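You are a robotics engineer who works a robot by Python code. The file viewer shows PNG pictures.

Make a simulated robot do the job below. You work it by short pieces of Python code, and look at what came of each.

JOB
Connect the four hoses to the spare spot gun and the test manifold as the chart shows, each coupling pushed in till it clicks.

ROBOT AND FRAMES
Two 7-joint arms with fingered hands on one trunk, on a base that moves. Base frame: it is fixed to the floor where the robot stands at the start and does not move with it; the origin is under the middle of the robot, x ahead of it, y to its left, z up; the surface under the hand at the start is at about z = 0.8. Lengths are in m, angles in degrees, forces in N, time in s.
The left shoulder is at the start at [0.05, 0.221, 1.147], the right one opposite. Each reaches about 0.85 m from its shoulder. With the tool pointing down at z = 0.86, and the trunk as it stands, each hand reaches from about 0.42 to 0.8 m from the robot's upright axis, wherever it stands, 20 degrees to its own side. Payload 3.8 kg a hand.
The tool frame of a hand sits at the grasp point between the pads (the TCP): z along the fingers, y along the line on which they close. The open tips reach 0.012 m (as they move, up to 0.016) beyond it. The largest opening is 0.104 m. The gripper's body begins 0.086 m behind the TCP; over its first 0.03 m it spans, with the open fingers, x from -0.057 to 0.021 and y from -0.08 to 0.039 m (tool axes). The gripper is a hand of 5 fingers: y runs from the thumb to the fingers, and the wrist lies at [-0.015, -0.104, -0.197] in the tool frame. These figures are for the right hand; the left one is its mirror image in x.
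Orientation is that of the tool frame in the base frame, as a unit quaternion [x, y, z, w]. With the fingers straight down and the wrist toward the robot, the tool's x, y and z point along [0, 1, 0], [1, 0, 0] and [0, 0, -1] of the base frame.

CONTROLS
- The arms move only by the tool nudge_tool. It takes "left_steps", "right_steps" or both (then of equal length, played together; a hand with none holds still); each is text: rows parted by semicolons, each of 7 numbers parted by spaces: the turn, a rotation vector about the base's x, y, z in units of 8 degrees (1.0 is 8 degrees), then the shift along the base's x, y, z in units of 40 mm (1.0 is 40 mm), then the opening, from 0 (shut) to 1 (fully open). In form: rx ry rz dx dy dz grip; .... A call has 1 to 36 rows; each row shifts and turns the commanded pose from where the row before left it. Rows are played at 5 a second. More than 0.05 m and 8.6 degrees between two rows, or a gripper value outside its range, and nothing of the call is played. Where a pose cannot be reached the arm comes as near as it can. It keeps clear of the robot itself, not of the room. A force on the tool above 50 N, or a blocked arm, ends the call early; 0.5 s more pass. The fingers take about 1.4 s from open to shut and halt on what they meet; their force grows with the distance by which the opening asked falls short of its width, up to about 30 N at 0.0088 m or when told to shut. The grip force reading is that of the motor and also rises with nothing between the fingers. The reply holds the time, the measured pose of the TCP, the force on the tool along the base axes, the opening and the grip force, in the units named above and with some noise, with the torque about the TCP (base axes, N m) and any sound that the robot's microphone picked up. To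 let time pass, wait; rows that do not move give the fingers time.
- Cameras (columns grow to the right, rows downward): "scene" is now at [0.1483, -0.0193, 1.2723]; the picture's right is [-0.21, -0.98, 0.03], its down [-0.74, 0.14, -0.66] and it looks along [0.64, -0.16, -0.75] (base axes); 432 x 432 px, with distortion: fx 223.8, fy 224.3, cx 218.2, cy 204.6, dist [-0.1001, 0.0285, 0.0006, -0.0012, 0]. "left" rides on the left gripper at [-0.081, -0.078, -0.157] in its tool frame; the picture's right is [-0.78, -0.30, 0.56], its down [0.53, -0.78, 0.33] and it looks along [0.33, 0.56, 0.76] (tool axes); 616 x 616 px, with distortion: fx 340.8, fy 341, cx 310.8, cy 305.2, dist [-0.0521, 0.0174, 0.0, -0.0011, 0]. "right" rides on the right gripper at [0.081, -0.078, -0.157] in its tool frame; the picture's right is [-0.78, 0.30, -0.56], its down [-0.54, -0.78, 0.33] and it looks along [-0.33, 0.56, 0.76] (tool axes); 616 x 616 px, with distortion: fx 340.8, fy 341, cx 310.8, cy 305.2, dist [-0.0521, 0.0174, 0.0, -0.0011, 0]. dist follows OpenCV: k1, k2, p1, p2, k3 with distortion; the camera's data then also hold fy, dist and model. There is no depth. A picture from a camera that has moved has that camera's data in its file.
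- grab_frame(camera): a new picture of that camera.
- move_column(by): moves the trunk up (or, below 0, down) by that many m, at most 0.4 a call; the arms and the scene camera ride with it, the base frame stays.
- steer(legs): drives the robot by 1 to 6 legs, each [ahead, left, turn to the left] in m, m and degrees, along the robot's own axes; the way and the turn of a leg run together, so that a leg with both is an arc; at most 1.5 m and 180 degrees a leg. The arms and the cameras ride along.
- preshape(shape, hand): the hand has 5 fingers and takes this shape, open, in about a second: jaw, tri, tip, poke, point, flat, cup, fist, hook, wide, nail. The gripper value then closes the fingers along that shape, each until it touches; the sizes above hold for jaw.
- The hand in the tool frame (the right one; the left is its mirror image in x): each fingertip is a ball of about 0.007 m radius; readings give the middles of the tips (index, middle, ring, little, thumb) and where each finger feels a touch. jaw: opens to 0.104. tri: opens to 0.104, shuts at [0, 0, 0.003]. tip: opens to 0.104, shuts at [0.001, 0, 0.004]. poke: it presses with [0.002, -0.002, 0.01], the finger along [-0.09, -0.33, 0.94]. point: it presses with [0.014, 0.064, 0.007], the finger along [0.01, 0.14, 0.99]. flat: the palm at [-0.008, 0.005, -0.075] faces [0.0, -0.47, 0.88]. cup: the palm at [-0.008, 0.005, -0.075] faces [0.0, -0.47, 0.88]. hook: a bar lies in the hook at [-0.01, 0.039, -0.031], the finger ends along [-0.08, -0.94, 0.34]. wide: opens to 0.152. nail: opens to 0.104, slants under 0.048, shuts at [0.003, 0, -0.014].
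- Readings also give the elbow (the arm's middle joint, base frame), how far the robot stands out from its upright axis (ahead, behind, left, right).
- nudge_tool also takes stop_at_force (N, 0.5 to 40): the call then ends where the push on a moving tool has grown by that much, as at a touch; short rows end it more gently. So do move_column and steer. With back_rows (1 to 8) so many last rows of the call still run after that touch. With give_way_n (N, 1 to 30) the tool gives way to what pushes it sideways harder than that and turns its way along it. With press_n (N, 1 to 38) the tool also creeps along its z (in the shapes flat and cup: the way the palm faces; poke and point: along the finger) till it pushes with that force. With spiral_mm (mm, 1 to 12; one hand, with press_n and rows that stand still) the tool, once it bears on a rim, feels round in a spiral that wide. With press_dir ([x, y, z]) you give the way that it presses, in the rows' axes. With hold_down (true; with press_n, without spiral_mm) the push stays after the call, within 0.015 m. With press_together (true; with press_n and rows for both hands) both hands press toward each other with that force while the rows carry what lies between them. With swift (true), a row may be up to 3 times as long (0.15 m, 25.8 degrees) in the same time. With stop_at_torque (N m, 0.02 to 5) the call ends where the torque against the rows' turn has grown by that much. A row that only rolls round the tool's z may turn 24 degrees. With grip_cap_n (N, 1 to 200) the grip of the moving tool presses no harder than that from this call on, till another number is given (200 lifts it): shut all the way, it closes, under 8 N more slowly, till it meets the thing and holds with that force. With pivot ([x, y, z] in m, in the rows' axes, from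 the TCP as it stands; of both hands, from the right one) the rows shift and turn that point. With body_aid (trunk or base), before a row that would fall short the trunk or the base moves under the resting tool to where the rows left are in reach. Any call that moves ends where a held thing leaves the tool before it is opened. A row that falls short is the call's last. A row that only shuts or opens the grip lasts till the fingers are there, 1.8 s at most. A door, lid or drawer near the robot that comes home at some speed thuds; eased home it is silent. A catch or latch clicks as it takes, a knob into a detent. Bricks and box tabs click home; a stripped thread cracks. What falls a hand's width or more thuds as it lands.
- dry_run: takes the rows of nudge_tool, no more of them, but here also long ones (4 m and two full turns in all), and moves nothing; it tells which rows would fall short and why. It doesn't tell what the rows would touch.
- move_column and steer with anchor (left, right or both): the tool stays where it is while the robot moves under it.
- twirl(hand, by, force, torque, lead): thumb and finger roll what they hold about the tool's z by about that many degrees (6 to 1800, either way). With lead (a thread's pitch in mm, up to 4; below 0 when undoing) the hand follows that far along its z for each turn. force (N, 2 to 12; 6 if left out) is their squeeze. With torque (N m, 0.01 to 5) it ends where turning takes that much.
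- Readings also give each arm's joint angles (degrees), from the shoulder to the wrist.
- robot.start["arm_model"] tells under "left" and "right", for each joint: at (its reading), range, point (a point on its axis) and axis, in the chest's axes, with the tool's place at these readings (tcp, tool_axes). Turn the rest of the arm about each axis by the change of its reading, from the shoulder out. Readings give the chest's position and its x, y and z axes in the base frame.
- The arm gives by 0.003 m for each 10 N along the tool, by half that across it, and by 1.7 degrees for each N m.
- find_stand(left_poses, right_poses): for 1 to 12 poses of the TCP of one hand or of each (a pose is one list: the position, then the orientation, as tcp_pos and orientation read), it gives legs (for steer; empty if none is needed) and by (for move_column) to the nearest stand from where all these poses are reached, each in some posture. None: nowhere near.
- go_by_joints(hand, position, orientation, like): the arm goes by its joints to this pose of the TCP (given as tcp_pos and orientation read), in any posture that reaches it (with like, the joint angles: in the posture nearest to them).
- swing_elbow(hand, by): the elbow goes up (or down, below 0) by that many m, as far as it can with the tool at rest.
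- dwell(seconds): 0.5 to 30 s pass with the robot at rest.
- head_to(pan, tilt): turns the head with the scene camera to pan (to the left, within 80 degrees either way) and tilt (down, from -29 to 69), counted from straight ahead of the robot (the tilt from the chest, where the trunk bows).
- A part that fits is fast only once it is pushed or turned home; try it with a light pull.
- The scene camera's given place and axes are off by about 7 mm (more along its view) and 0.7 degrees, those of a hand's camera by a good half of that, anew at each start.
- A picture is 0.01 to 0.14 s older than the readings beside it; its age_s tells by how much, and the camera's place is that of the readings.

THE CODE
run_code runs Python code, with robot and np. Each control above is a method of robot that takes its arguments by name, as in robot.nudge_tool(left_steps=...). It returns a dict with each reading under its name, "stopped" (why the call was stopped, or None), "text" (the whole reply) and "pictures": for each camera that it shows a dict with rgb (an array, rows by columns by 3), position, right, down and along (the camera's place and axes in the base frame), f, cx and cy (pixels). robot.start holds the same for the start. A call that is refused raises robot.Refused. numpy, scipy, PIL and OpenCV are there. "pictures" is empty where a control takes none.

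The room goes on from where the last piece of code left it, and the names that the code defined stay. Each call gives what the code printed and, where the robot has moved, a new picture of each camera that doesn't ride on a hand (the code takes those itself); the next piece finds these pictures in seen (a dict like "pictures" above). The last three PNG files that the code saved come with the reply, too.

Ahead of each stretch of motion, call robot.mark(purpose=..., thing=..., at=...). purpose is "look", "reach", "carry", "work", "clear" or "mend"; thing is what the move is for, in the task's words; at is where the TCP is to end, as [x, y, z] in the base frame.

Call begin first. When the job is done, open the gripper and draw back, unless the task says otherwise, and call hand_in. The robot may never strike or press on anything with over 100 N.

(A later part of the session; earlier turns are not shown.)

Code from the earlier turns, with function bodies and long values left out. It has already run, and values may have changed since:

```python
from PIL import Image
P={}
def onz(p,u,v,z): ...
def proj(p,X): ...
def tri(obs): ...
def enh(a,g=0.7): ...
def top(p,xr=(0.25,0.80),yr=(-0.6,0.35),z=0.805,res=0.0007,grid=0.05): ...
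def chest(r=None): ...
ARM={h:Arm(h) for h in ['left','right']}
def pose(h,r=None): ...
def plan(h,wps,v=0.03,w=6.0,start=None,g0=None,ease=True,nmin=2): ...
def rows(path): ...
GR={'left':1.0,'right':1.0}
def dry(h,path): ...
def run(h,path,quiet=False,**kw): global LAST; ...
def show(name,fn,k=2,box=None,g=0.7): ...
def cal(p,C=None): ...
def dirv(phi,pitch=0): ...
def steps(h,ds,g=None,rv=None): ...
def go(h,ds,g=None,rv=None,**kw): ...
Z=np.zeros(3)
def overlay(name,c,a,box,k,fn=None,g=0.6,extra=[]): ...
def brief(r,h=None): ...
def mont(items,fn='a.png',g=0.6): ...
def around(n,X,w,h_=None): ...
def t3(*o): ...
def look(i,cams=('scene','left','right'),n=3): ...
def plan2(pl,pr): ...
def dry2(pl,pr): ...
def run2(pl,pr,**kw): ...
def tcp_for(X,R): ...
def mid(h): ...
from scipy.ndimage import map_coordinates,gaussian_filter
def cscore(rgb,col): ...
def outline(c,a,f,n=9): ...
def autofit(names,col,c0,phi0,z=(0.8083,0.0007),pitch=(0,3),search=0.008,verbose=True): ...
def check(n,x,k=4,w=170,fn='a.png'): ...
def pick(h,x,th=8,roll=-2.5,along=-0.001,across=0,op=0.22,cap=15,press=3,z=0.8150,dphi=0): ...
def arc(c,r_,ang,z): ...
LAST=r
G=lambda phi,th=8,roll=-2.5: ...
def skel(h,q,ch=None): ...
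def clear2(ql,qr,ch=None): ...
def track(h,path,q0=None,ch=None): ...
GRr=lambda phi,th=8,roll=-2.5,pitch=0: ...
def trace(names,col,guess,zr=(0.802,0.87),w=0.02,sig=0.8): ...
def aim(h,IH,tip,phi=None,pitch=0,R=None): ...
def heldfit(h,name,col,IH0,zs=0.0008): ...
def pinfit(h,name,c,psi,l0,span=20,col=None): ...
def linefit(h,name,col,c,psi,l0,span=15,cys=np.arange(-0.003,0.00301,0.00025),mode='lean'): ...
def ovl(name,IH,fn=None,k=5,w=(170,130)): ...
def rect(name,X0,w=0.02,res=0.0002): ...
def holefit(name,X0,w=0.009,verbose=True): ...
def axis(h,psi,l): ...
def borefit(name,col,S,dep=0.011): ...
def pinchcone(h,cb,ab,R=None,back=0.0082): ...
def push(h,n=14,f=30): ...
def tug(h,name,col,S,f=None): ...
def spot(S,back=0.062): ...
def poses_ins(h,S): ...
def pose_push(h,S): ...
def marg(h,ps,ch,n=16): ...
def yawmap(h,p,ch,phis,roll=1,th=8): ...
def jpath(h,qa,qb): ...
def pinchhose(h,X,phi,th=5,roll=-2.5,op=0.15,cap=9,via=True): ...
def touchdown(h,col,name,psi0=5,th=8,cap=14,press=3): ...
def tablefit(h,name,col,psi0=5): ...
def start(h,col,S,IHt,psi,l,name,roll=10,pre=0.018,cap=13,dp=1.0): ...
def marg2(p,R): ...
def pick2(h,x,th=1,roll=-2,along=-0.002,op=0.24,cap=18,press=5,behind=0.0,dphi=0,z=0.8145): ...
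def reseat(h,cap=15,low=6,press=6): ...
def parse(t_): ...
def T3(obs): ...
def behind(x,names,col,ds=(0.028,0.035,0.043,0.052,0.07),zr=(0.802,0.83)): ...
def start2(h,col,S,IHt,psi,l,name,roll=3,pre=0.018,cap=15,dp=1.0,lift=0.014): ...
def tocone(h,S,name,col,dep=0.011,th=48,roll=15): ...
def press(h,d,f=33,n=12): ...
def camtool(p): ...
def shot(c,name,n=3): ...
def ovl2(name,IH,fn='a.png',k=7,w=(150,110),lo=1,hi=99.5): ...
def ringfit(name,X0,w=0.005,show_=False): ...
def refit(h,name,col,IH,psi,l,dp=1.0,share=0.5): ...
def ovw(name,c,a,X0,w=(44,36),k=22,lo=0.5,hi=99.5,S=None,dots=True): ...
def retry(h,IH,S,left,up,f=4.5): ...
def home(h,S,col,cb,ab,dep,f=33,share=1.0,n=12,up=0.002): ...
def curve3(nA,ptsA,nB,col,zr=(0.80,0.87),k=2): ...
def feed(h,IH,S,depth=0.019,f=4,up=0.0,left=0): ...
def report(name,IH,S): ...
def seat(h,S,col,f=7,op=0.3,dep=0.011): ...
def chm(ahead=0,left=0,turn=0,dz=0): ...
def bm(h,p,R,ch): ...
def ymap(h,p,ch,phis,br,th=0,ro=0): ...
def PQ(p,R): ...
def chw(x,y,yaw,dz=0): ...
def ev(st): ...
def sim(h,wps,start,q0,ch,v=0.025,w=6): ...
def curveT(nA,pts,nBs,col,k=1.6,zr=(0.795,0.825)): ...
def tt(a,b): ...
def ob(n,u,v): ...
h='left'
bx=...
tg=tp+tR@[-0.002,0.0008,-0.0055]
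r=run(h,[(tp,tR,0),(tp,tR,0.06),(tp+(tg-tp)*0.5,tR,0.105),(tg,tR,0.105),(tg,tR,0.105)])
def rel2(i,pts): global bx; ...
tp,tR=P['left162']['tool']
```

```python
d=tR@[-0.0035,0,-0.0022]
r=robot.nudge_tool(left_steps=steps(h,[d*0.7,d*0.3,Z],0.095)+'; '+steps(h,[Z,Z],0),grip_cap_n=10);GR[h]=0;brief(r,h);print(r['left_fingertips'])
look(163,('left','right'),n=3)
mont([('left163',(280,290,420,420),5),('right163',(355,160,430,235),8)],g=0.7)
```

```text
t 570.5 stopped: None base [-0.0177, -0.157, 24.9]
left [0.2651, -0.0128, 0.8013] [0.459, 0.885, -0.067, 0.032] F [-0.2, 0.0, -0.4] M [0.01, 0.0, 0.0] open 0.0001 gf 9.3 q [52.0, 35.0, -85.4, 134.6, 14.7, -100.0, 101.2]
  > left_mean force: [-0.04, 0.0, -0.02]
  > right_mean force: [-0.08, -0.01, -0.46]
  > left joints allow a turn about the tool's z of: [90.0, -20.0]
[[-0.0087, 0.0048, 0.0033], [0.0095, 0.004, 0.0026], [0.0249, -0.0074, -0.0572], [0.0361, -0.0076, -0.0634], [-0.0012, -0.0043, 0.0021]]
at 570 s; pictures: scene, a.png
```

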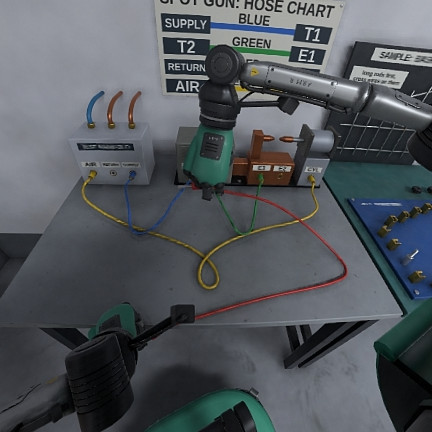

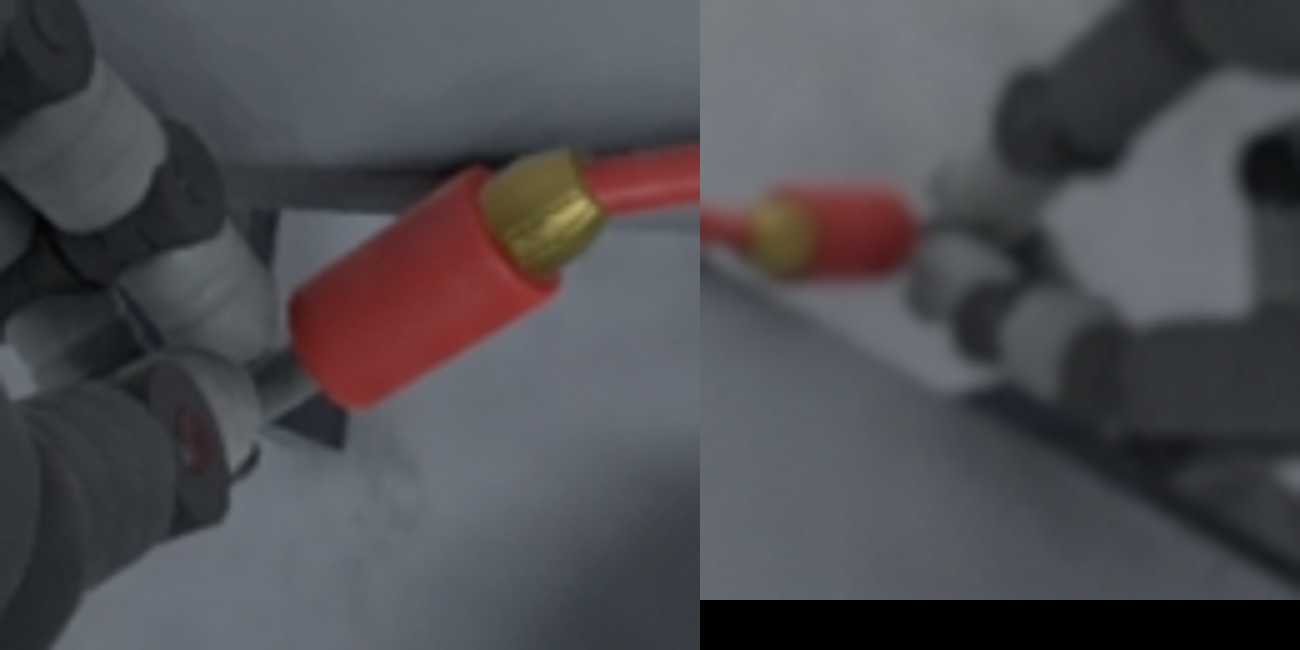

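```python
look(164,('left','right','scene'),n=6)
bx={'left164':((330,280,530,380),6),'right164':((300,165,400,215),12)}
ims=[Image.fromarray(enh(P[n]['rgb'],0.6)).crop(b).resize(((b[2]-b[0])*k,(b[3]-b[1])*k),Image.BICUBIC) for n,(b,k) in bx.items()]
im=Image.new('RGB',(1200,1200));im.paste(ims[0],(0,0));im.paste(ims[1],(0,600));im.save('a.png')
# ridge of the hose in both pictures, column by column, then epipolar matching
def ridge(n,us,v0,half=7):
    S=gaussian_filter(cscore(P[n]['rgb'],'red'),0.6);o=[];v=v0
    for u in us:
        t=np.arange(-half,half+.01,0.1);s=map_coordinates(S,[v+t,u+0*t],order=1);s=np.clip(s-0.3*s.max(),0,None);s=np.minimum(s,0.35*s.max());v=v+(s*t).sum()/s.sum();o.append((u,v))
    return np.array(o)
A=ridge('left164',np.arange(408,600,8),325,10);B=ridge('right164',np.arange(360,250,-1),192,5)
for u,v in A:
    best=min((tri([(cal(P['left164']),u,v),(cal(P['right164']),ub,vb)]) for ub,vb in B),key=lambda t:t[1].sum())
    print(u,best[0].round(4),best[1].round(4))
```

```text
408.0 [ 0.2912 -0.0621  0.8016] [0.0002 0.0002]
416.0 [ 0.2924 -0.0657  0.8006] [0.0002 0.0002]
424.0 [ 0.2936 -0.0694  0.7999] [0.0002 0.0002]
432.0 [ 0.2947 -0.0728  0.8004] [0.0002 0.0002]
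440.0 [ 0.2959 -0.0766  0.7999] [0.0001 0.0001]
448.0 [ 0.297  -0.0803  0.7995] [0. 0.]
456.0 [ 0.2982 -0.084   0.7991] [0.0002 0.0002]
464.0 [ 0.2992 -0.0873  0.7998] [0.0001 0.0001]
472.0 [ 0.3003 -0.091   0.7996] [0.0002 0.0002]
480.0 [ 0.3012 -0.0942  0.8003] [0.0001 0.0001]
488.0 [ 0.3024 -0.0978  0.8   ] [0.0002 0.0002]
496.0 [ 0.3034 -0.1009  0.8007] [0.0001 0.0001]
504.0 [ 0.3044 -0.1044  0.8003] [0.0002 0.0002]
512.0 [ 0.3054 -0.1074  0.801 ] [0.0001 0.0001]
520.0 [ 0.3065 -0.1109  0.8005] [0.0002 0.0002]
528.0 [ 0.3074 -0.1138  0.8011] [0. 0.]
536.0 [ 0.3083 -0.1167  0.8018] [0.0002 0.0002]
544.0 [ 0.3093 -0.12    0.8014] [0.0001 0.0001]
552.0 [ 0.3102 -0.1228  0.8019] [0.0001 0.0001]
560.0 [ 0.3112 -0.1261  0.8013] [0.0002 0.0002]
568.0 [ 0.312  -0.1288  0.8017] [0. 0.]
576.0 [ 0.3129 -0.1315  0.8023] [0.0001 0.0001]
584.0 [ 0.3136 -0.1342  0.8027] [0.0002 0.0002]
592.0 [ 0.3145 -0.1374  0.8022] [0.0001 0.0001]
at 570 s; pictures: a.png
```

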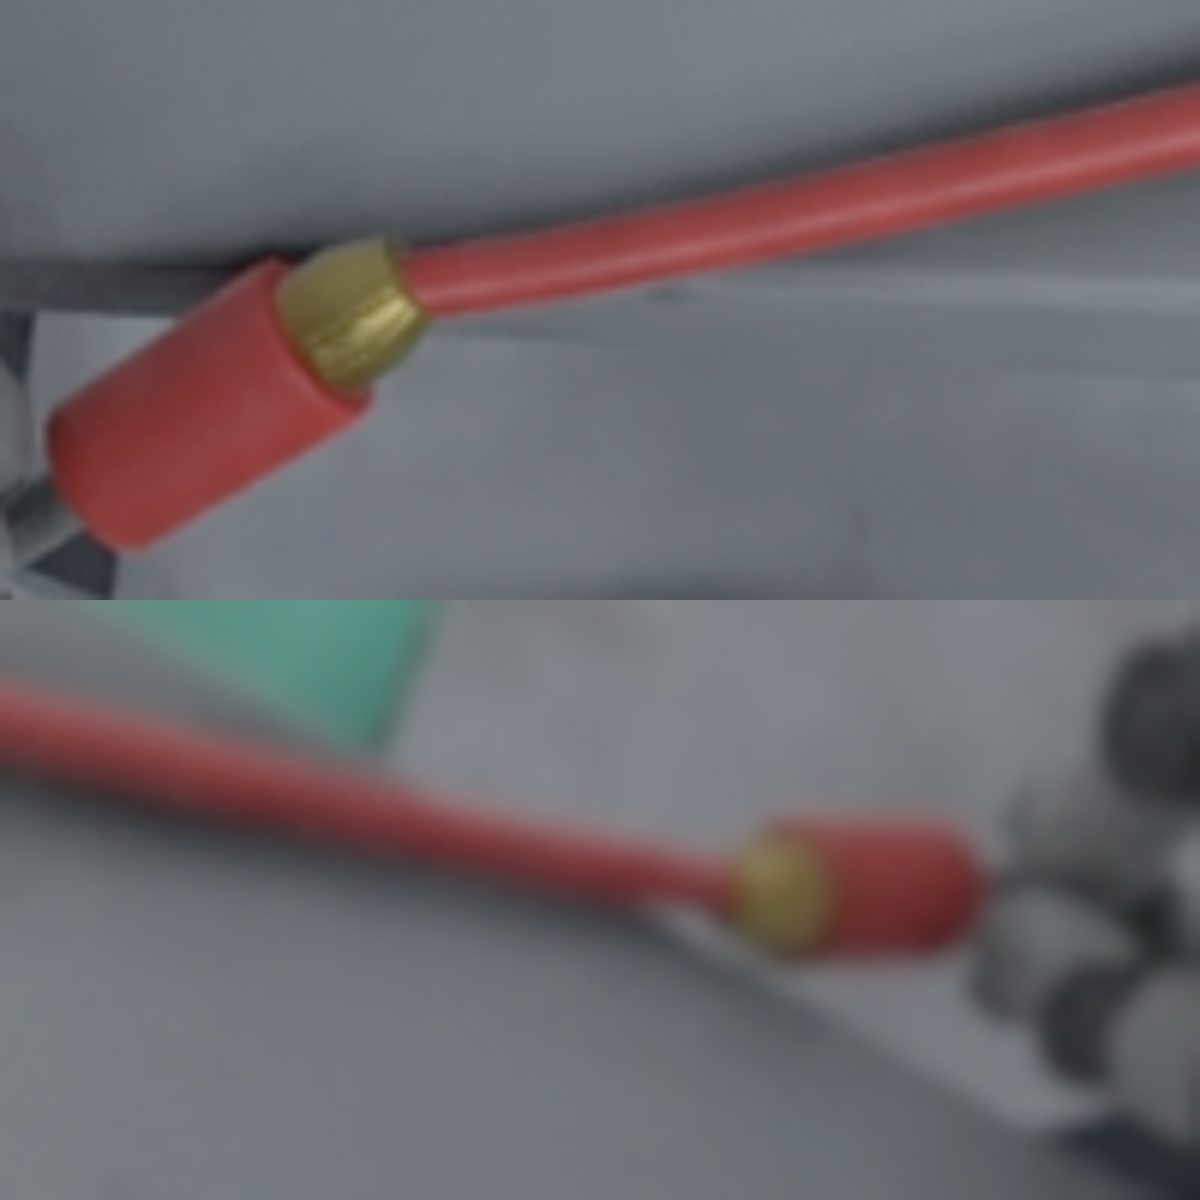

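```python
h='left';tp,tR=pose(h)
R1=G(-71,3,0);p1=np.array([0.2950,-0.0745,0.8135])
pl=plan(h,[(tp+[0,-0.001,0.016],G(-56,6,6),0.06),((0.276,-0.036,0.836),G(-62,5,6),0.14),(p1+[-0.001,0.003,0.017],G(-70,3,2),0.14),(p1,R1,0.14)],v=0.013,w=4)
print([int(ARM[h].margin(q[None])[0]) for q,e in track(h,pl)]);r=dry(h,pl)
R2=G(-84,3,0);p2=np.array([0.332,-0.066,0.8135])
pl2=plan(h,[(p2,R2,0.09)],v=0.008,w=4,start=(p1,R1),g0=0.14);print(robot.dry_run(left_steps=rows(pl+pl2[1:]))['text'][:100])
if 'every row' in r['text']:
    robot.mark(purpose='mend',thing='red hose behind its second coupling',at=p2.tolist())
    r=run(h,pl)
    look(165,('left','right'),n=2)
    mont([('left165',(260,290,420,420),5),('right165',(330,160,420,235),8)],g=0.7)
```

```text
[9, 8, 8, 7, 8, 10, 11, 12, 13, 14, 15]
dry 10 rows: every row is in reach
left fingertips at the last pose, as now bent (base frame): [[0.304, -0.08, 0.812], [0.298, -0.064, 0.811], [0.281, -0.051, 0.87], [0.276, -0.039, 0.875], [0.294, -0.076, 0.812]]
every row is in reach
left fingertips at the last pose, as now bent (base frame): [[0.34, -0.073, 0.
t 572.9 stopped: None base [-0.0177, -0.157, 24.9]
left [0.2966, -0.0739, 0.8144] [0.58, 0.814, -0.017, 0.023] F [1.5, -1.0, 1.1] M [-0.01, 0.0, -0.01] open 0.0153 gf 0.1 q [58.3, 22.4, -89.6, 129.0, 13.8, -100.1, 90.7]
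  > left joints allow a turn about the tool's z of: [270.0, -20.0]
  err mm [1.6 0.6 0.9] deg [-0.3 -0.   0.1]
at 573 s; pictures: scene, a.png
```

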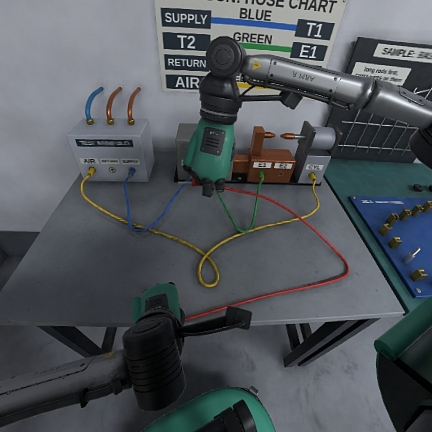

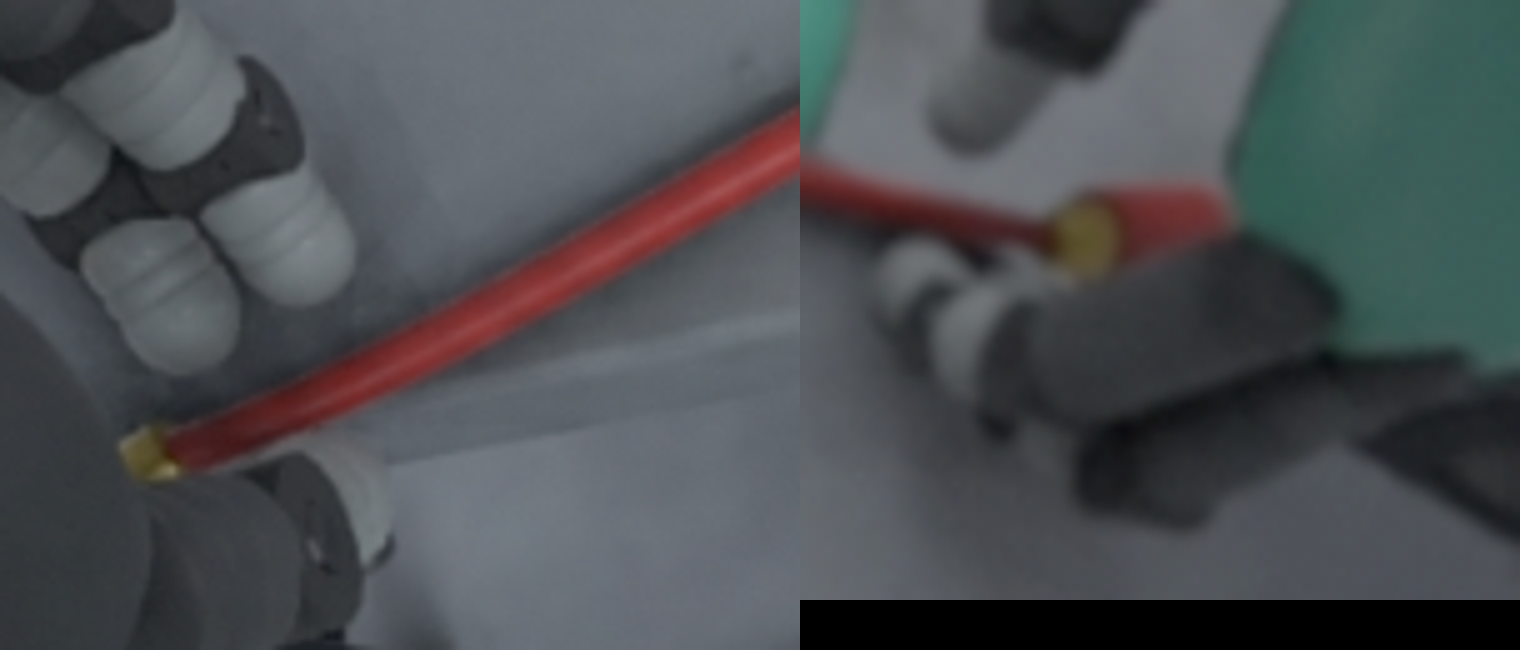

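```python
p2=np.array([0.333,-0.067,0.8135])
pl2=plan(h,[(p2,R2,0.10)],v=0.007,w=4)
r=run(h,pl2,stop_at_force=6);print(r['left_fingertips'])
look(166,n=3)
mont([('left166',(240,290,420,420),5),('right166',(310,165,420,250),8)],g=0.7);show('scene166','b.png',2.3)
```

```text
t 575.1 stopped: None base [-0.0177, -0.157, 24.9]
left [0.3338, -0.064, 0.8137] [0.667, 0.745, -0.015, 0.02] F [-0.9, 0.2, 0.0] M [0.0, -0.01, 0.01] open 0.012 gf 0.1 q [62.8, 26.3, -88.0, 125.1, 20.3, -85.5, 77.8]
  > left joints allow a turn about the tool's z of: [180.0, -40.0]
  err mm [0.8 3.  0.2] deg [ 0.2 -0.2  0.3]
[[-0.008, 0.0131, 0.0039], [0.0078, 0.0135, 0.0038], [0.0252, -0.0075, -0.0545], [0.0363, -0.0079, -0.062], [0.0003, -0.0124, 0.0029]]
at 575 s; pictures: scene, a.png, b.png
```

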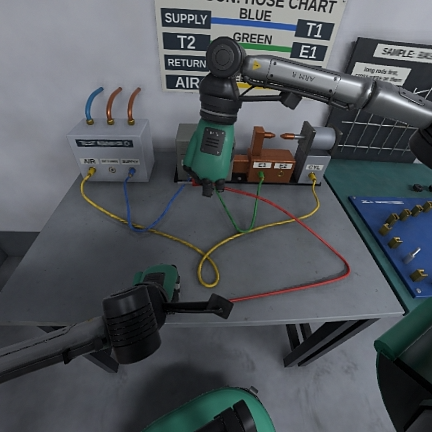

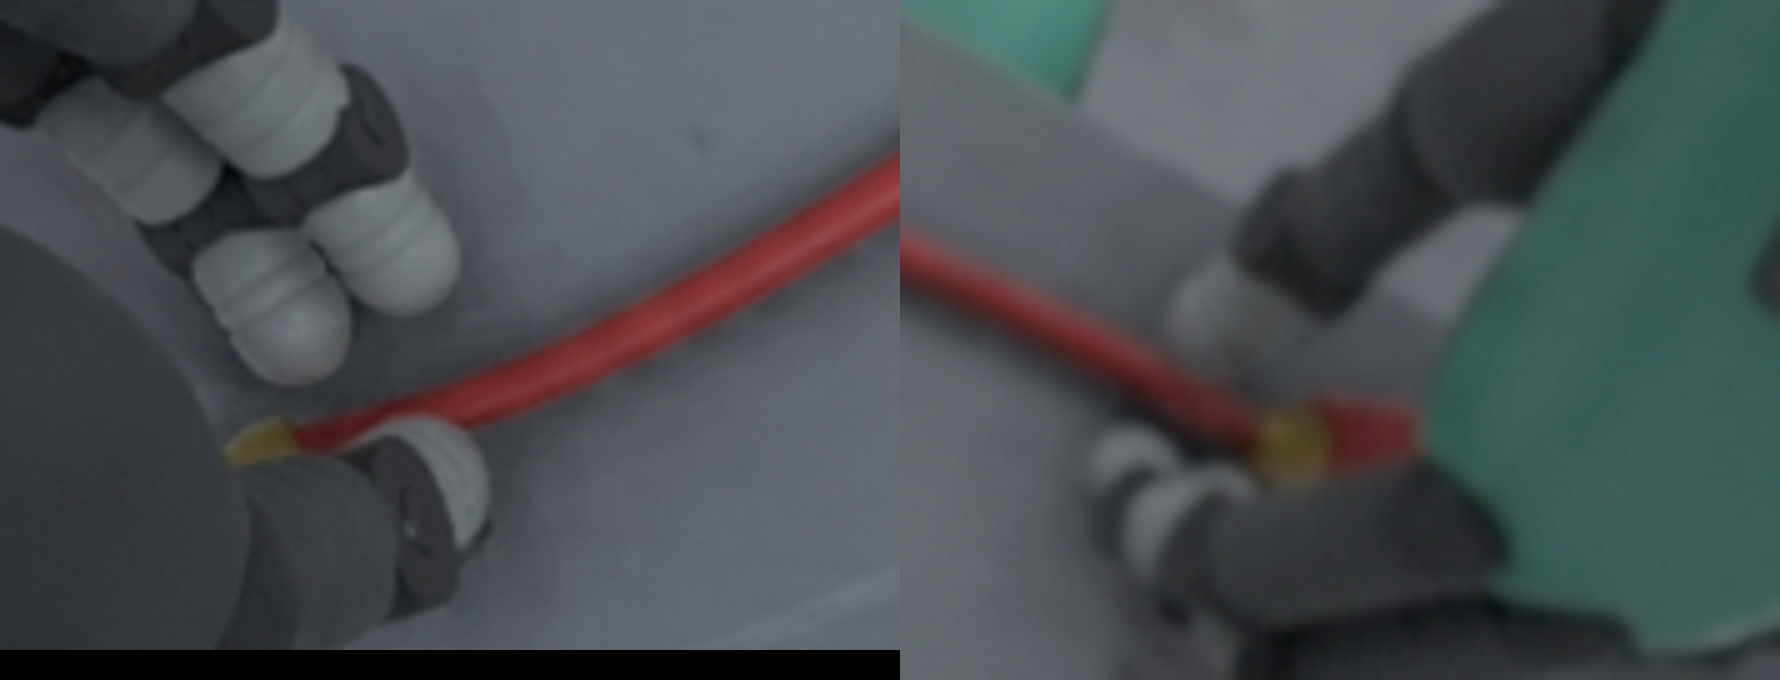

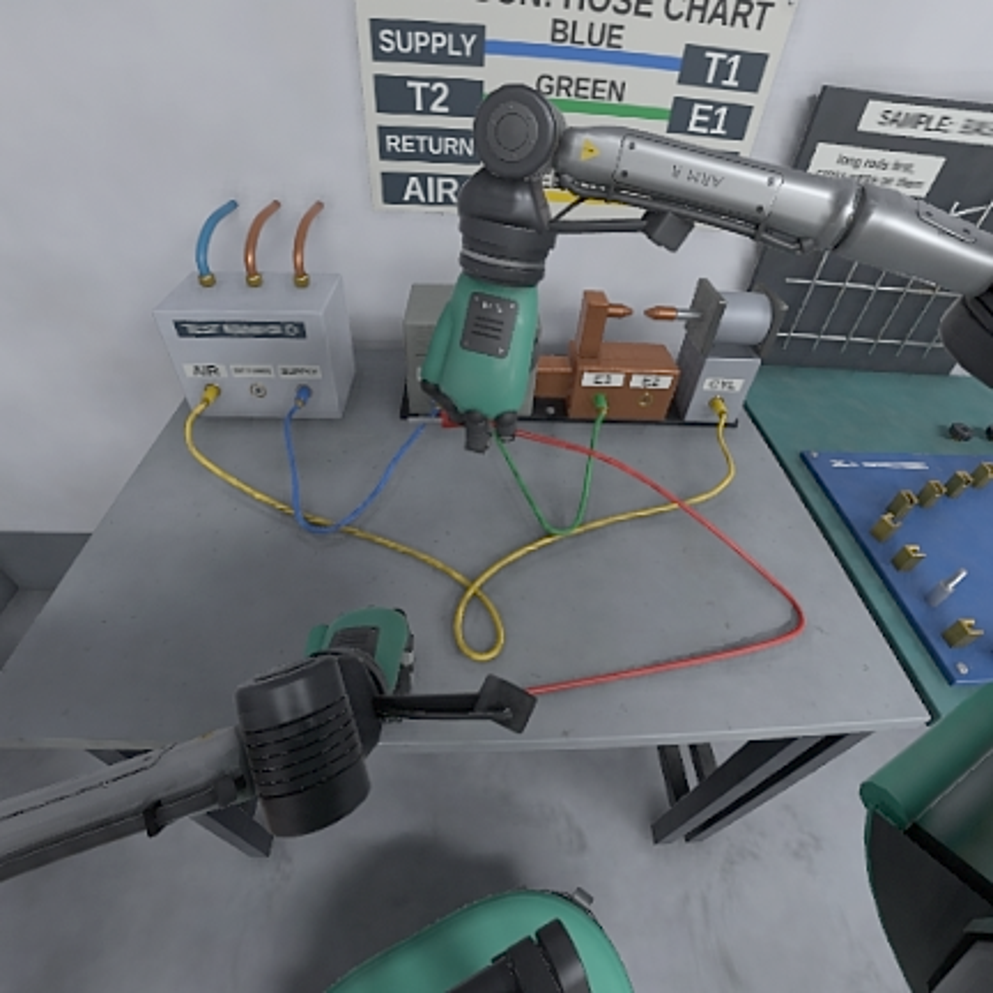

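```python
bx={'left166':((240,290,420,420),5),'right166':((310,165,420,250),8)};tp,tR=P['left166']['tool']
X,e=tri([ob('left166',298,445),ob('right166',1275-900,445)]);print('cone end',X.round(4),e.round(4),(tR.T@(X-tp)*1e3).round(1))
A=ridge('left166',np.arange(338,560,12),369,9);B=ridge('right166',np.arange(350,230,-1),216,4)
for u,v in A:
    best=min((tri([(cal(P['left166']),u,v),(cal(P['right166']),ub,vb)]) for ub,vb in B),key=lambda t:t[1].sum())
    print(u,best[0].round(4),best[1].round(4),(tR.T@(best[0]-tp)*1e3).round(1))
```

```text
cone end [ 0.3316 -0.053   0.8099] [0.0014 0.0014] [13.2 -0.1  3. ]
338.0 [ 0.3297 -0.0768  0.8047] [0.0001 0.0001] [-9.9 -4.6  9.3]
350.0 [ 0.3296 -0.0837  0.8035] [0.0002 0.0002] [-16.7  -5.5  10.9]
362.0 [ 0.3296 -0.0913  0.8026] [0.0003 0.0003] [-24.2  -6.3  12.2]
374.0 [ 0.3298 -0.0983  0.8021] [0.0002 0.0002] [-31.2  -6.9  13. ]
386.0 [ 0.3303 -0.1051  0.8016] [0.0001 0.0001] [-38.   -7.1  13.9]
398.0 [ 0.3307 -0.1122  0.8018] [0.0002 0.0002] [-45.   -7.4  14. ]
410.0 [ 0.3314 -0.1195  0.8013] [0.0002 0.0002] [-52.4  -7.5  14.9]
422.0 [ 0.3322 -0.1263  0.8014] [0. 0.] [-59.2  -7.5  15.1]
434.0 [ 0.3331 -0.1329  0.8016] [0.0003 0.0003] [-65.9  -7.3  15.3]
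446.0 [ 0.3339 -0.1401  0.8014] [0.0001 0.0001] [-73.1  -7.2  15.8]
458.0 [ 0.3348 -0.1466  0.8018] [0.0002 0.0002] [-79.6  -7.   15.8]
470.0 [ 0.3359 -0.1534  0.8013] [0.0001 0.0001] [-86.5  -6.7  16.6]
482.0 [ 0.3369 -0.1597  0.8017] [0.0002 0.0002] [-92.8  -6.4  16.6]
494.0 [ 0.3379 -0.1663  0.8013] [0.0001 0.0001] [-99.5  -6.1  17.3]
506.0 [ 0.339  -0.1723  0.8014] [0.0002 0.0002] [-105.6   -5.7   17.4]
518.0 [ 0.3401 -0.1789  0.8011] [0. 0.] [-112.2   -5.3   18.1]
530.0 [ 0.3412 -0.1853  0.8009] [0.0002 0.0002] [-118.7   -4.9   18.6]
542.0 [ 0.3423 -0.1911  0.8011] [0.0002 0.0002] [-124.5   -4.4   18.7]
554.0 [ 0.3435 -0.1973  0.8007] [0.0001 0.0001] [-130.9   -3.9   19.5]
at 575 s; pictures: none, as the robot has not moved
```

```python
robot.mark(purpose='reach',thing='red hose behind its second coupling',at=(tp+tR@[0,-0.002,0]).tolist())
r=robot.nudge_tool(left_steps=steps(h,[tR@[0,-0.002,0]*[1,1,0]+[0,0,-0.0008]],0.09)+'; '+steps(h,[Z,Z],0),grip_cap_n=11,press_n=2.5,press_dir=[0,0,-1]);GR[h]=0;brief(r,h)
print(r['left_fingertips'],r['right_fingertips'])
look(167,('left','right'),n=2)
mont([('left167',(240,290,420,420),5),('right167',(310,165,420,250),8)],g=0.7)
```

```text
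t 576.4 stopped: None base [-0.0177, -0.1569, 24.9]
left [0.3304, -0.0649, 0.8126] [0.667, 0.744, -0.015, 0.021] F [-0.1, -0.6, 4.5] M [-0.01, -0.01, 0.01] open 0.0001 gf 9.7 q [62.7, 26.5, -88.1, 125.5, 20.0, -85.5, 78.0]
  > left_mean force: [-0.29, -0.13, 3.71]
  > left_touch: [-, [0.0124, 0.0064, 0.0052], -, -, -]
  > right_mean force: [0.38, 0.12, -0.16]
  > left joints allow a turn about the tool's z of: [190.0, -40.0]
[[-0.0098, 0.0042, 0.0045], [0.0091, 0.0127, 0.0056], [0.0252, -0.0075, -0.0545], [0.0363, -0.0079, -0.062], [-0.0009, -0.008, 0.0041]] [[0.008, 0.0055, 0.0051], [-0.0095, 0.0062, 0.0051], [-0.0253, -0.0042, -0.0657], [-0.0371, -0.0058, -0.0714], [-0.0009, -0.0094, 0.0033]]
at 576 s; pictures: scene, a.png
```

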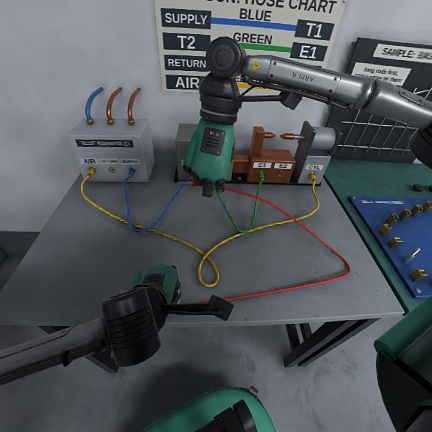

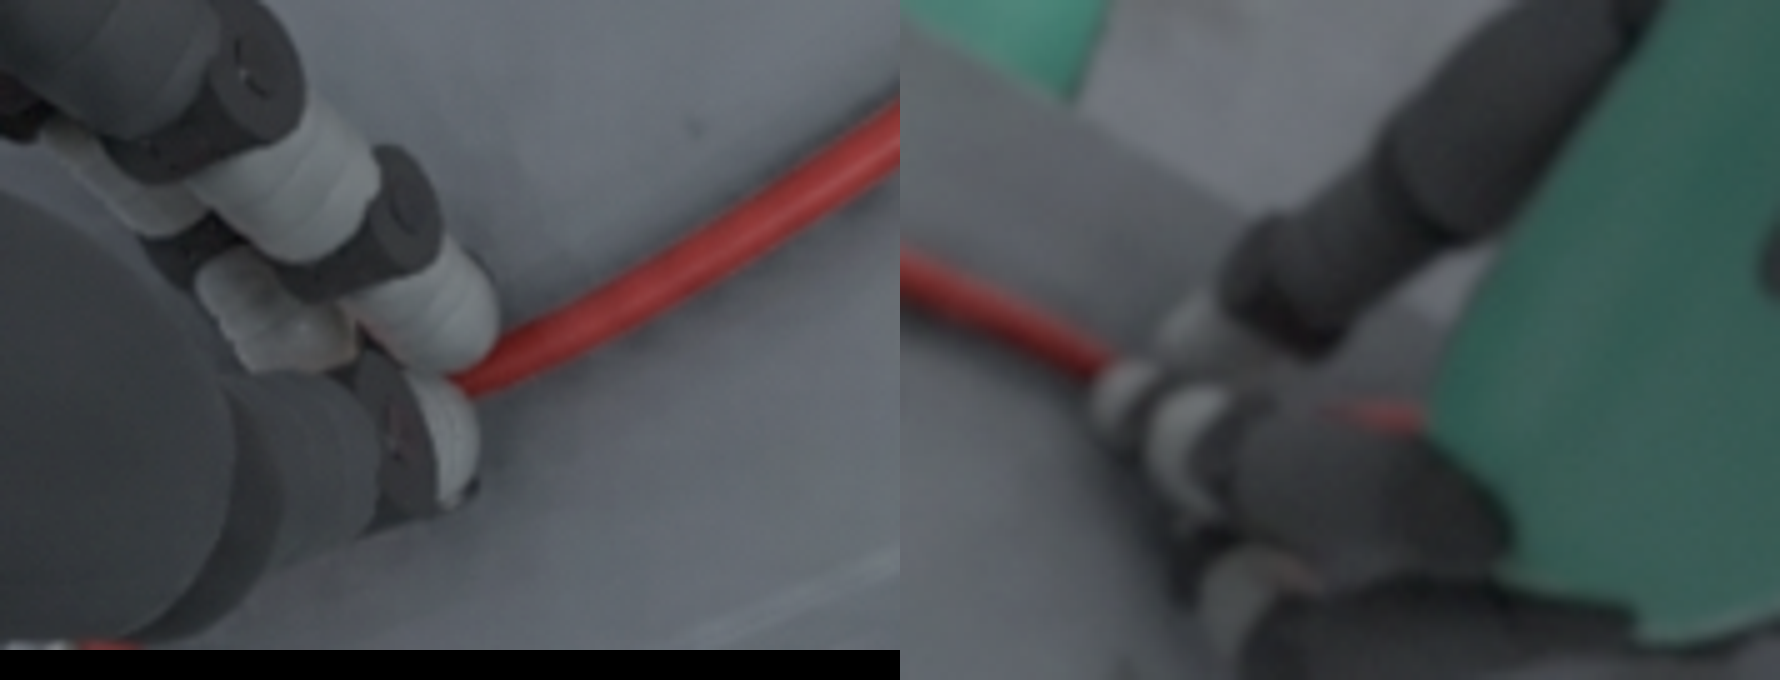

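```python
shot('scene','scene167',4)
show('left167','a.png',1.6)
top(cal(P['scene167']),(0.25,0.80),(-0.65,0.35),z=0.805,res=0.001).save('b.png')
ch=chest();print(LAST['chest position'],LAST['trunk travel left (down, up)'])
ql=np.array(LAST['left_joint angles']);qr=np.array(LAST['right_joint angles'])
for endphi in (-170,-190,-205):
    wl=[((0.332,-0.04,0.822),G(-88,3,2),0),((0.335,0.08,0.826),G(-108,2,4),0),((0.375,0.19,0.826),G(-150,0,3),0),((0.485,0.205,0.8145),G(endphi,0,-1),0)]
    pl,tl=sim('left',wl,pose('left'),ql,ch,v=0.018,w=5.5)
wr=[((0.56,-0.2,1.03),GRr(-130,0,26),0),((0.58,-0.28,1.01),GRr(-160,5,15),0),((0.60,-0.36,0.93),GRr(-185),0),((0.62,-0.38,0.83),GRr(-192),0)]
pr,tr=sim('right',wr,pose('right'),qr,ch,v=0.018,w=5)
```

```text
[-0.0064, -0.1544, 1.1535] [-0.225, 0.231]
left 28 [18, 18, 17, 17, 17, 16, 16, 16, 16, 17, 18, 20, 23, 26, 31, 37, 42, 48, 53, 51, 49, 46, 44, 41, 39, 37, 34, 26] err 0.0000 jump 15 [ 82.  14. -77.  28. 113. -83. -97.]
left 29 [18, 18, 17, 17, 17, 16, 16, 16, 16, 17, 18, 20, 22, 26, 31, 37, 42, 48, 53, 49, 45, 40, 37, 33, 29, 26, 14, 8, 2] err 0.0649 jump 19 [  86.   -3.  -80.    4.  112.  -98. -125.]
left 33 [18, 18, 17, 17, 17, 16, 16, 16, 16, 17, 18, 19, 20, 23, 27, 32, 38, 43, 49, 52, 48, 43, 39, 35, 31, 27, 23, 20, 8, 4, 2, 2, 2] err 0.0686 jump 17 [  86.   -2.  -85.    4.  111. -103. -133.]
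right 31 [24, 23, 22, 21, 20, 20, 19, 18, 18, 17, 18, 18, 18, 19, 20, 21, 23, 26, 29, 32, 35, 38, 40, 41, 43, 44, 45, 46, 47, 47, 47] err 0.0000 jump 3 [  87.   75. -100.   65.  -41.   65.  101.]
at 576 s; pictures: a.png, b.png
```

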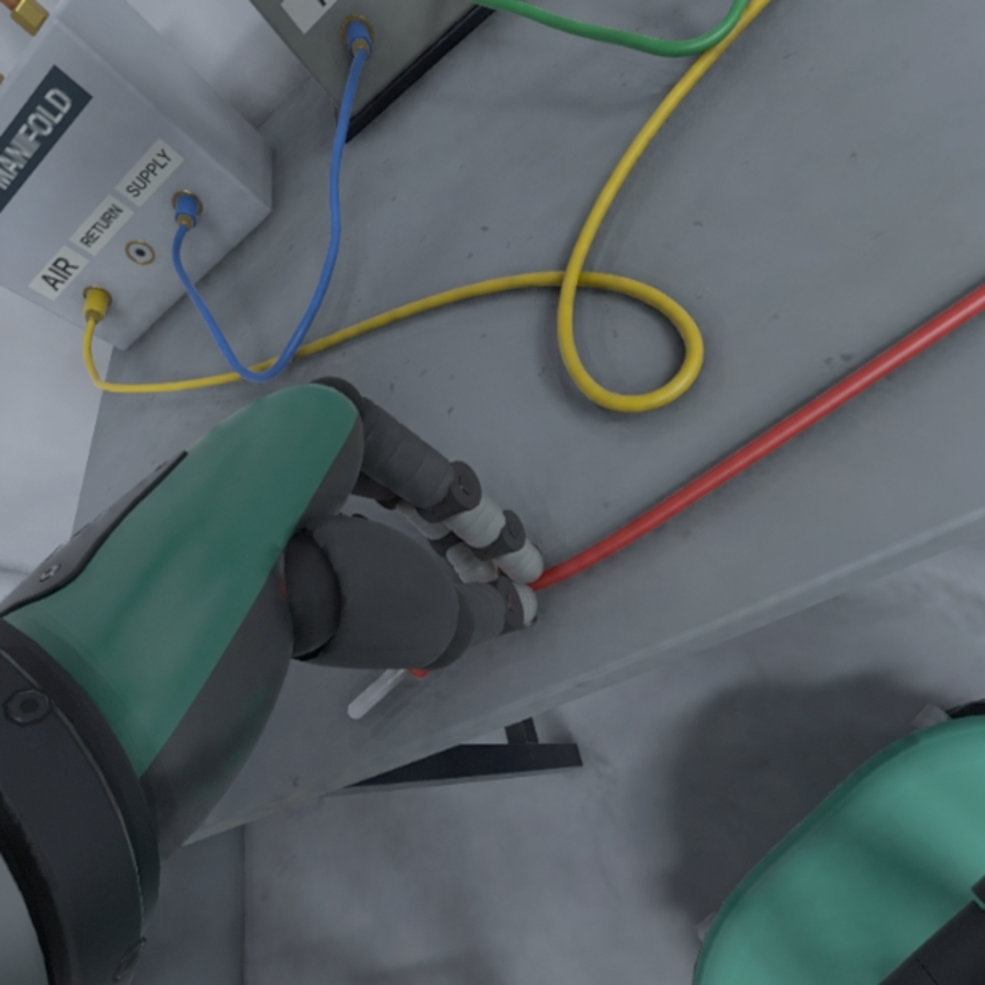

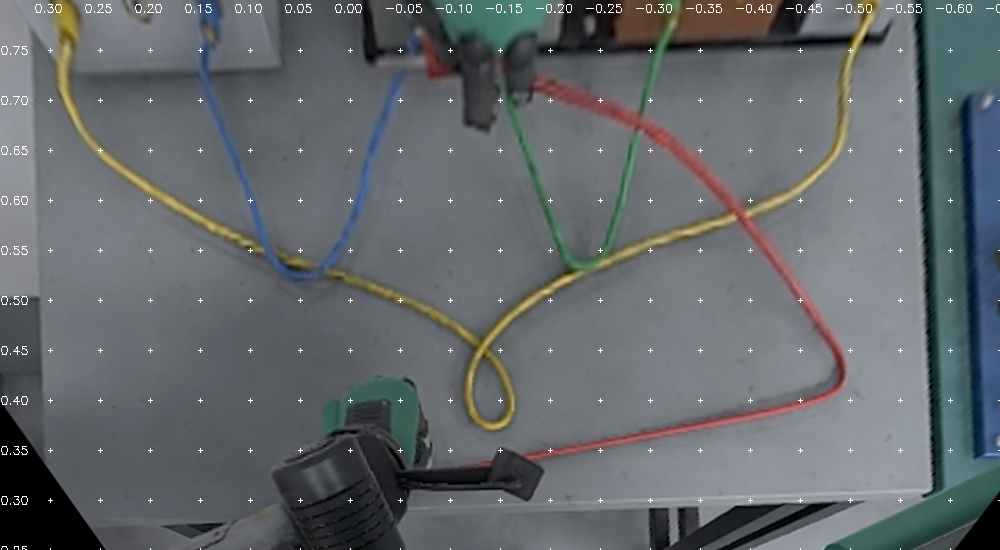

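```python
pa=cal(P['left167']);A_=onz(pa,353/1.6,712/1.6,0.8085);B_=onz(pa,405/1.6,672/1.6,0.8085);d=A_-B_;print(A_.round(4),B_.round(4),np.degrees(np.arctan2(d[1],d[0])))
wl=[((0.331,-0.04,0.820),G(-88,3,2),0),((0.332,0.08,0.823),G(-108,2,5),0),((0.365,0.175,0.823),G(-150,-1,8),0),((0.465,0.190,0.8175),G(-187,-4,10),0)]
pl,tl=sim('left',wl,pose('left'),ql,ch,v=0.017,w=5.5)
wr=[((0.555,-0.205,1.005),GRr(-128,0,24),0),((0.59,-0.29,0.98),GRr(-158,3,15),0),((0.612,-0.36,0.915),GRr(-183,3,4),0),((0.624,-0.377,0.838),GRr(-192,2,0),0)]
pr,tr=sim('right',wr,pose('right'),qr,ch,v=0.016,w=4.6)
pl2_,pr2_=plan2(pl,pr);print(len(pl2_));dry2(pl2_,pr2_)
```

```text
[0.31   0.0082 0.8085] [ 0.3169 -0.0186  0.8085] 104.42881465459841
left 29 [18, 18, 17, 17, 17, 16, 16, 16, 16, 17, 18, 19, 21, 24, 28, 33, 37, 42, 46, 50, 49, 46, 44, 42, 39, 38, 36, 34, 33] err 0.0000 jump 14 [ 83.  22. -81.  51. 105. -82. -98.]
right 30 [24, 23, 23, 22, 22, 21, 21, 20, 20, 20, 20, 20, 21, 22, 23, 24, 26, 29, 32, 35, 38, 41, 43, 45, 47, 49, 48, 48, 48, 47] err 0.0000 jump 3 [ 89.  79. -99.  73. -48.  59. 105.]
30
dry 29 every row is in reach
left
at 576 s; pictures: scene
```

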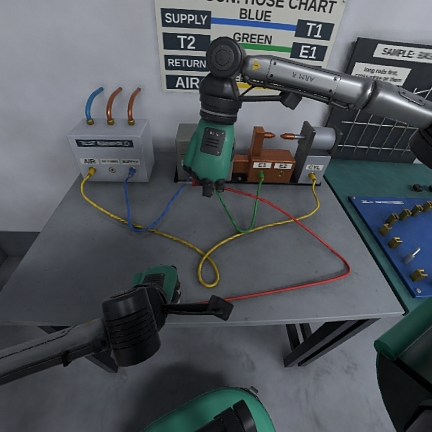

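```python
robot.mark(purpose='carry',thing='red hose, its ends toward E2 and RETURN',at=[0.624,-0.377,0.838])
r=run2(pl2_,pr2_,grip_cap_n=12);print(r['right_fingertips'],r['left_fingertips'])
look(168,n=3);show('scene168','a.png',2.3);show('right168','b.png',1.6);show('left168','c.png',1.6)
```

```text
t 582.8 stopped: None base [-0.0177, -0.157, 24.9]
left [0.4676, 0.1925, 0.8172] [0.994, -0.065, 0.038, -0.085] F [0.4, 0.2, 0.2] M [-0.02, -0.02, 0.0] open 0.0001 gf 12.2 q [81.7, 21.1, -79.3, 49.8, 102.7, -83.1, -98.9]
right [0.6234, -0.3793, 0.838] [0.104, 0.994, 0.003, -0.015] F [-1.1, 0.0, -0.2] M [-0.05, -0.04, -0.02] open 0.0 gf 11.8 q [86.3, 79.0, -95.3, 73.0, -49.1, 59.7, 105.5]
  > left joints allow a turn about the tool's z of: [30.0, -260.0]
  > right joints allow a turn about the tool's z of: [40.0, -70.0]
  err left [ 2.6  2.5 -0.3]
  err right [-0.6 -2.3  0. ]
[[0.008, 0.0055, 0.0051], [-0.0099, 0.0049, 0.0049], [-0.0253, -0.0042, -0.0657], [-0.0371, -0.0058, -0.0714], [-0.0029, -0.0092, 0.0041]] [[-0.0082, 0.0, 0.0024], [0.0082, 0.0082, 0.0038], [0.025, -0.0046, -0.0662], [0.0365, -0.0063, -0.0708], [-0.0003, -0.0004, 0.0017]]
at 583 s; pictures: scene, a.png, b.png, c.png
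```

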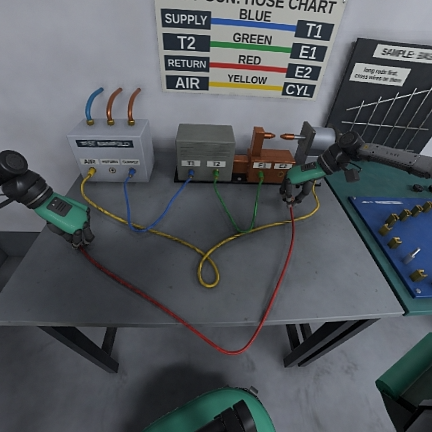

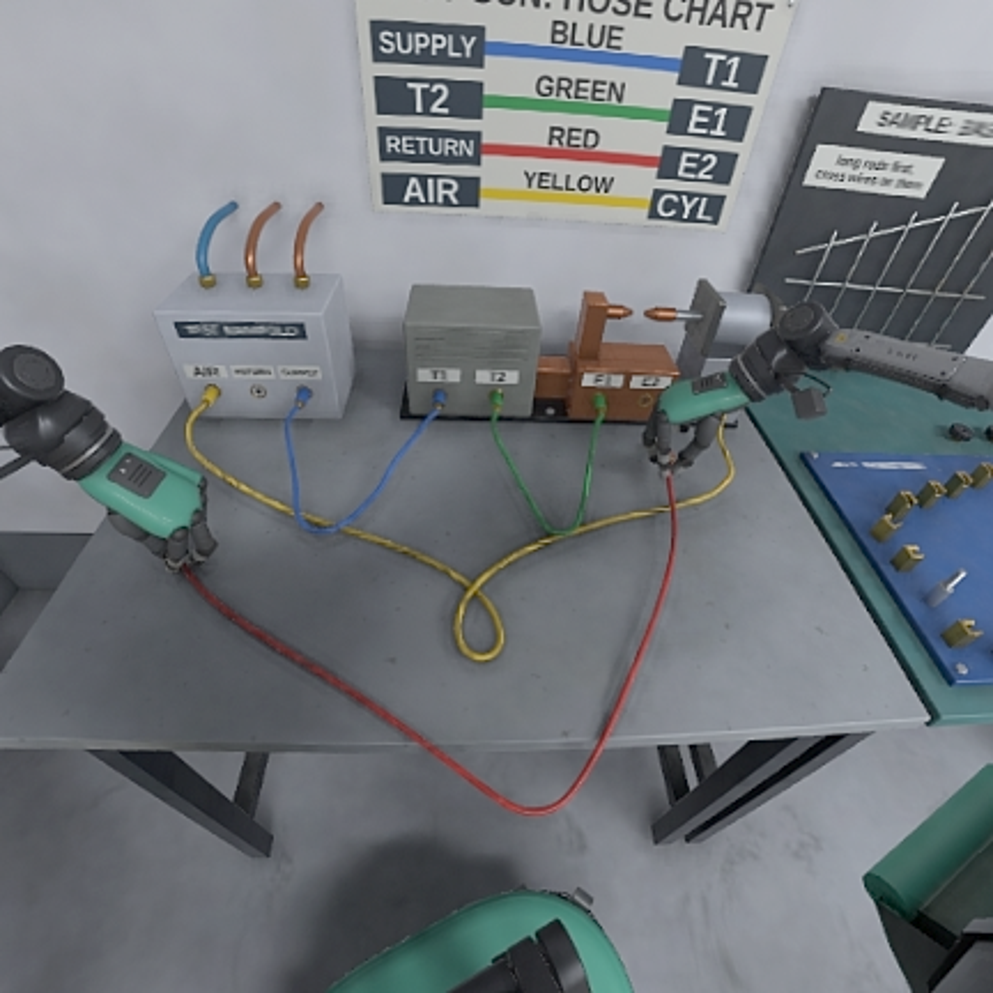

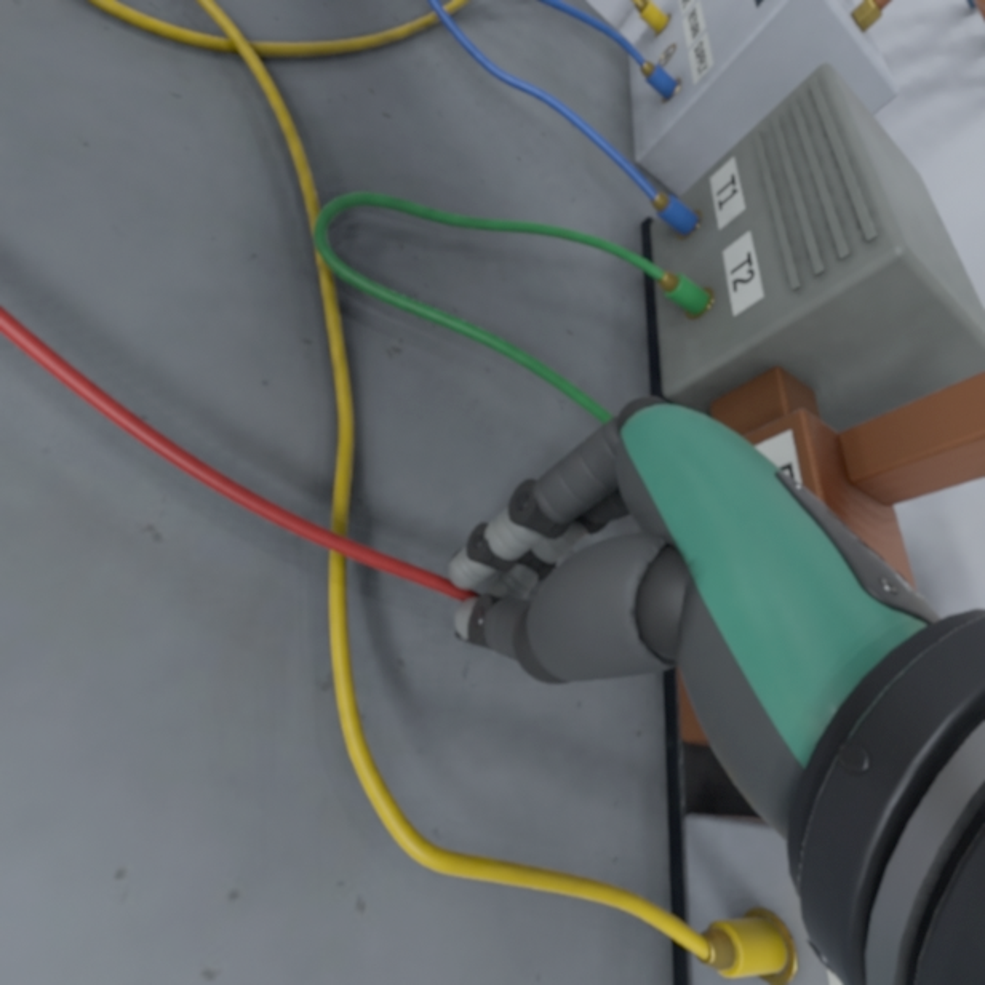

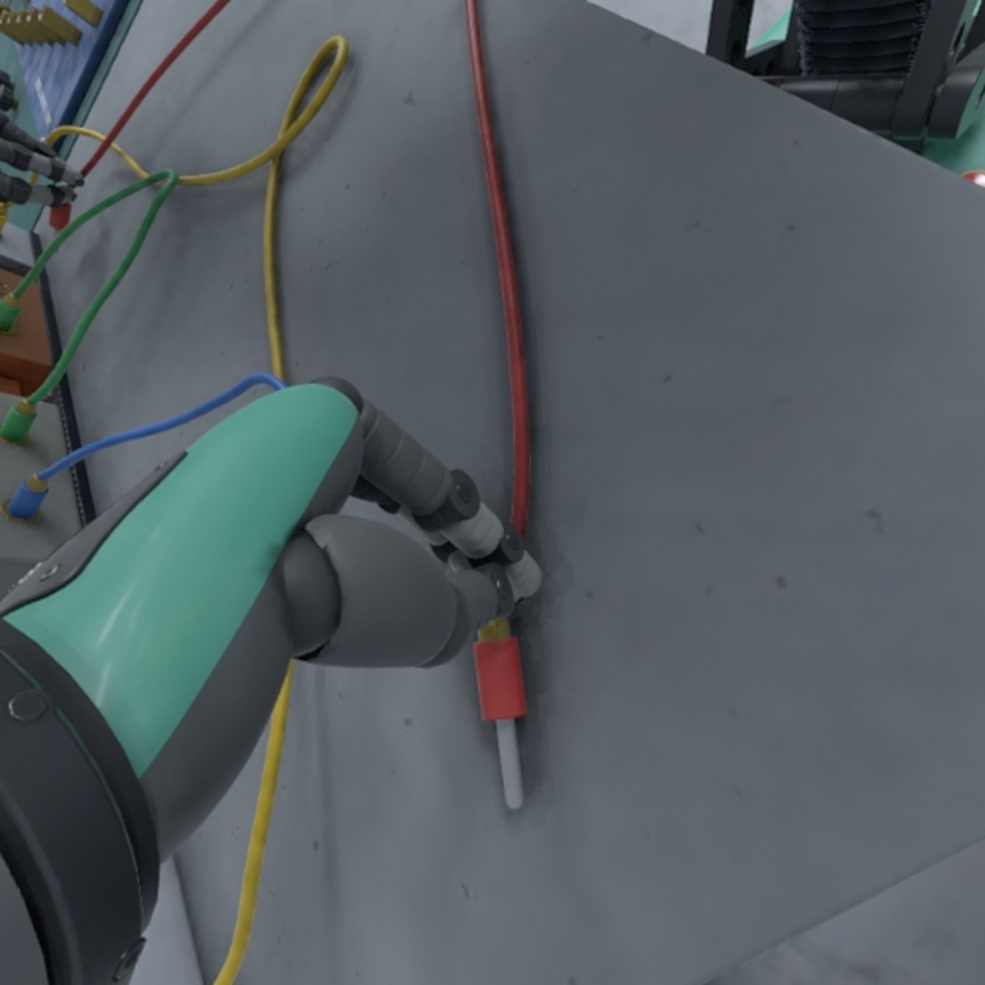

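```python
shot('scene','scene169',10);shot('left','left169',6)
mont([('scene169',(265,165,315,225),12),('left169',(10,90,70,165),10)],g=0.7)
xr2=autofit(['left169'],'red',onz(cal(P['left169']),501/1.6,679/1.6,0.8083),65,z=(0.8083,0.0002),pitch=(0,0.5),search=0.002)
overlay('left169',xr2[:3],dirv(xr2[3],xr2[4]),around('left169',xr2[:3],120,160),5,'b.png')
print(mid('right'))
g=[(0.56,-0.30,-70),(0.572,-0.34,-72),(0.585,-0.38,-72),(0.60,-0.42,-70)]
trace(['right168','scene169'],'yellow',g,zr=(0.80,0.85),w=0.02);
```

```text
auto [0.4895 0.214  0.8082] phi 62.8 pitch -0.0 score 23.3
[ 0.62   -0.3797  0.8339]
[ 0.56 -0.3   0.8 ] 0.93
[ 0.5705 -0.3405  0.8   ] 0.92
[ 0.5732 -0.3838  0.821 ] 0.85
[ 0.591  -0.4233  0.8135] 0.87
at 583 s; pictures: a.png, b.png
```

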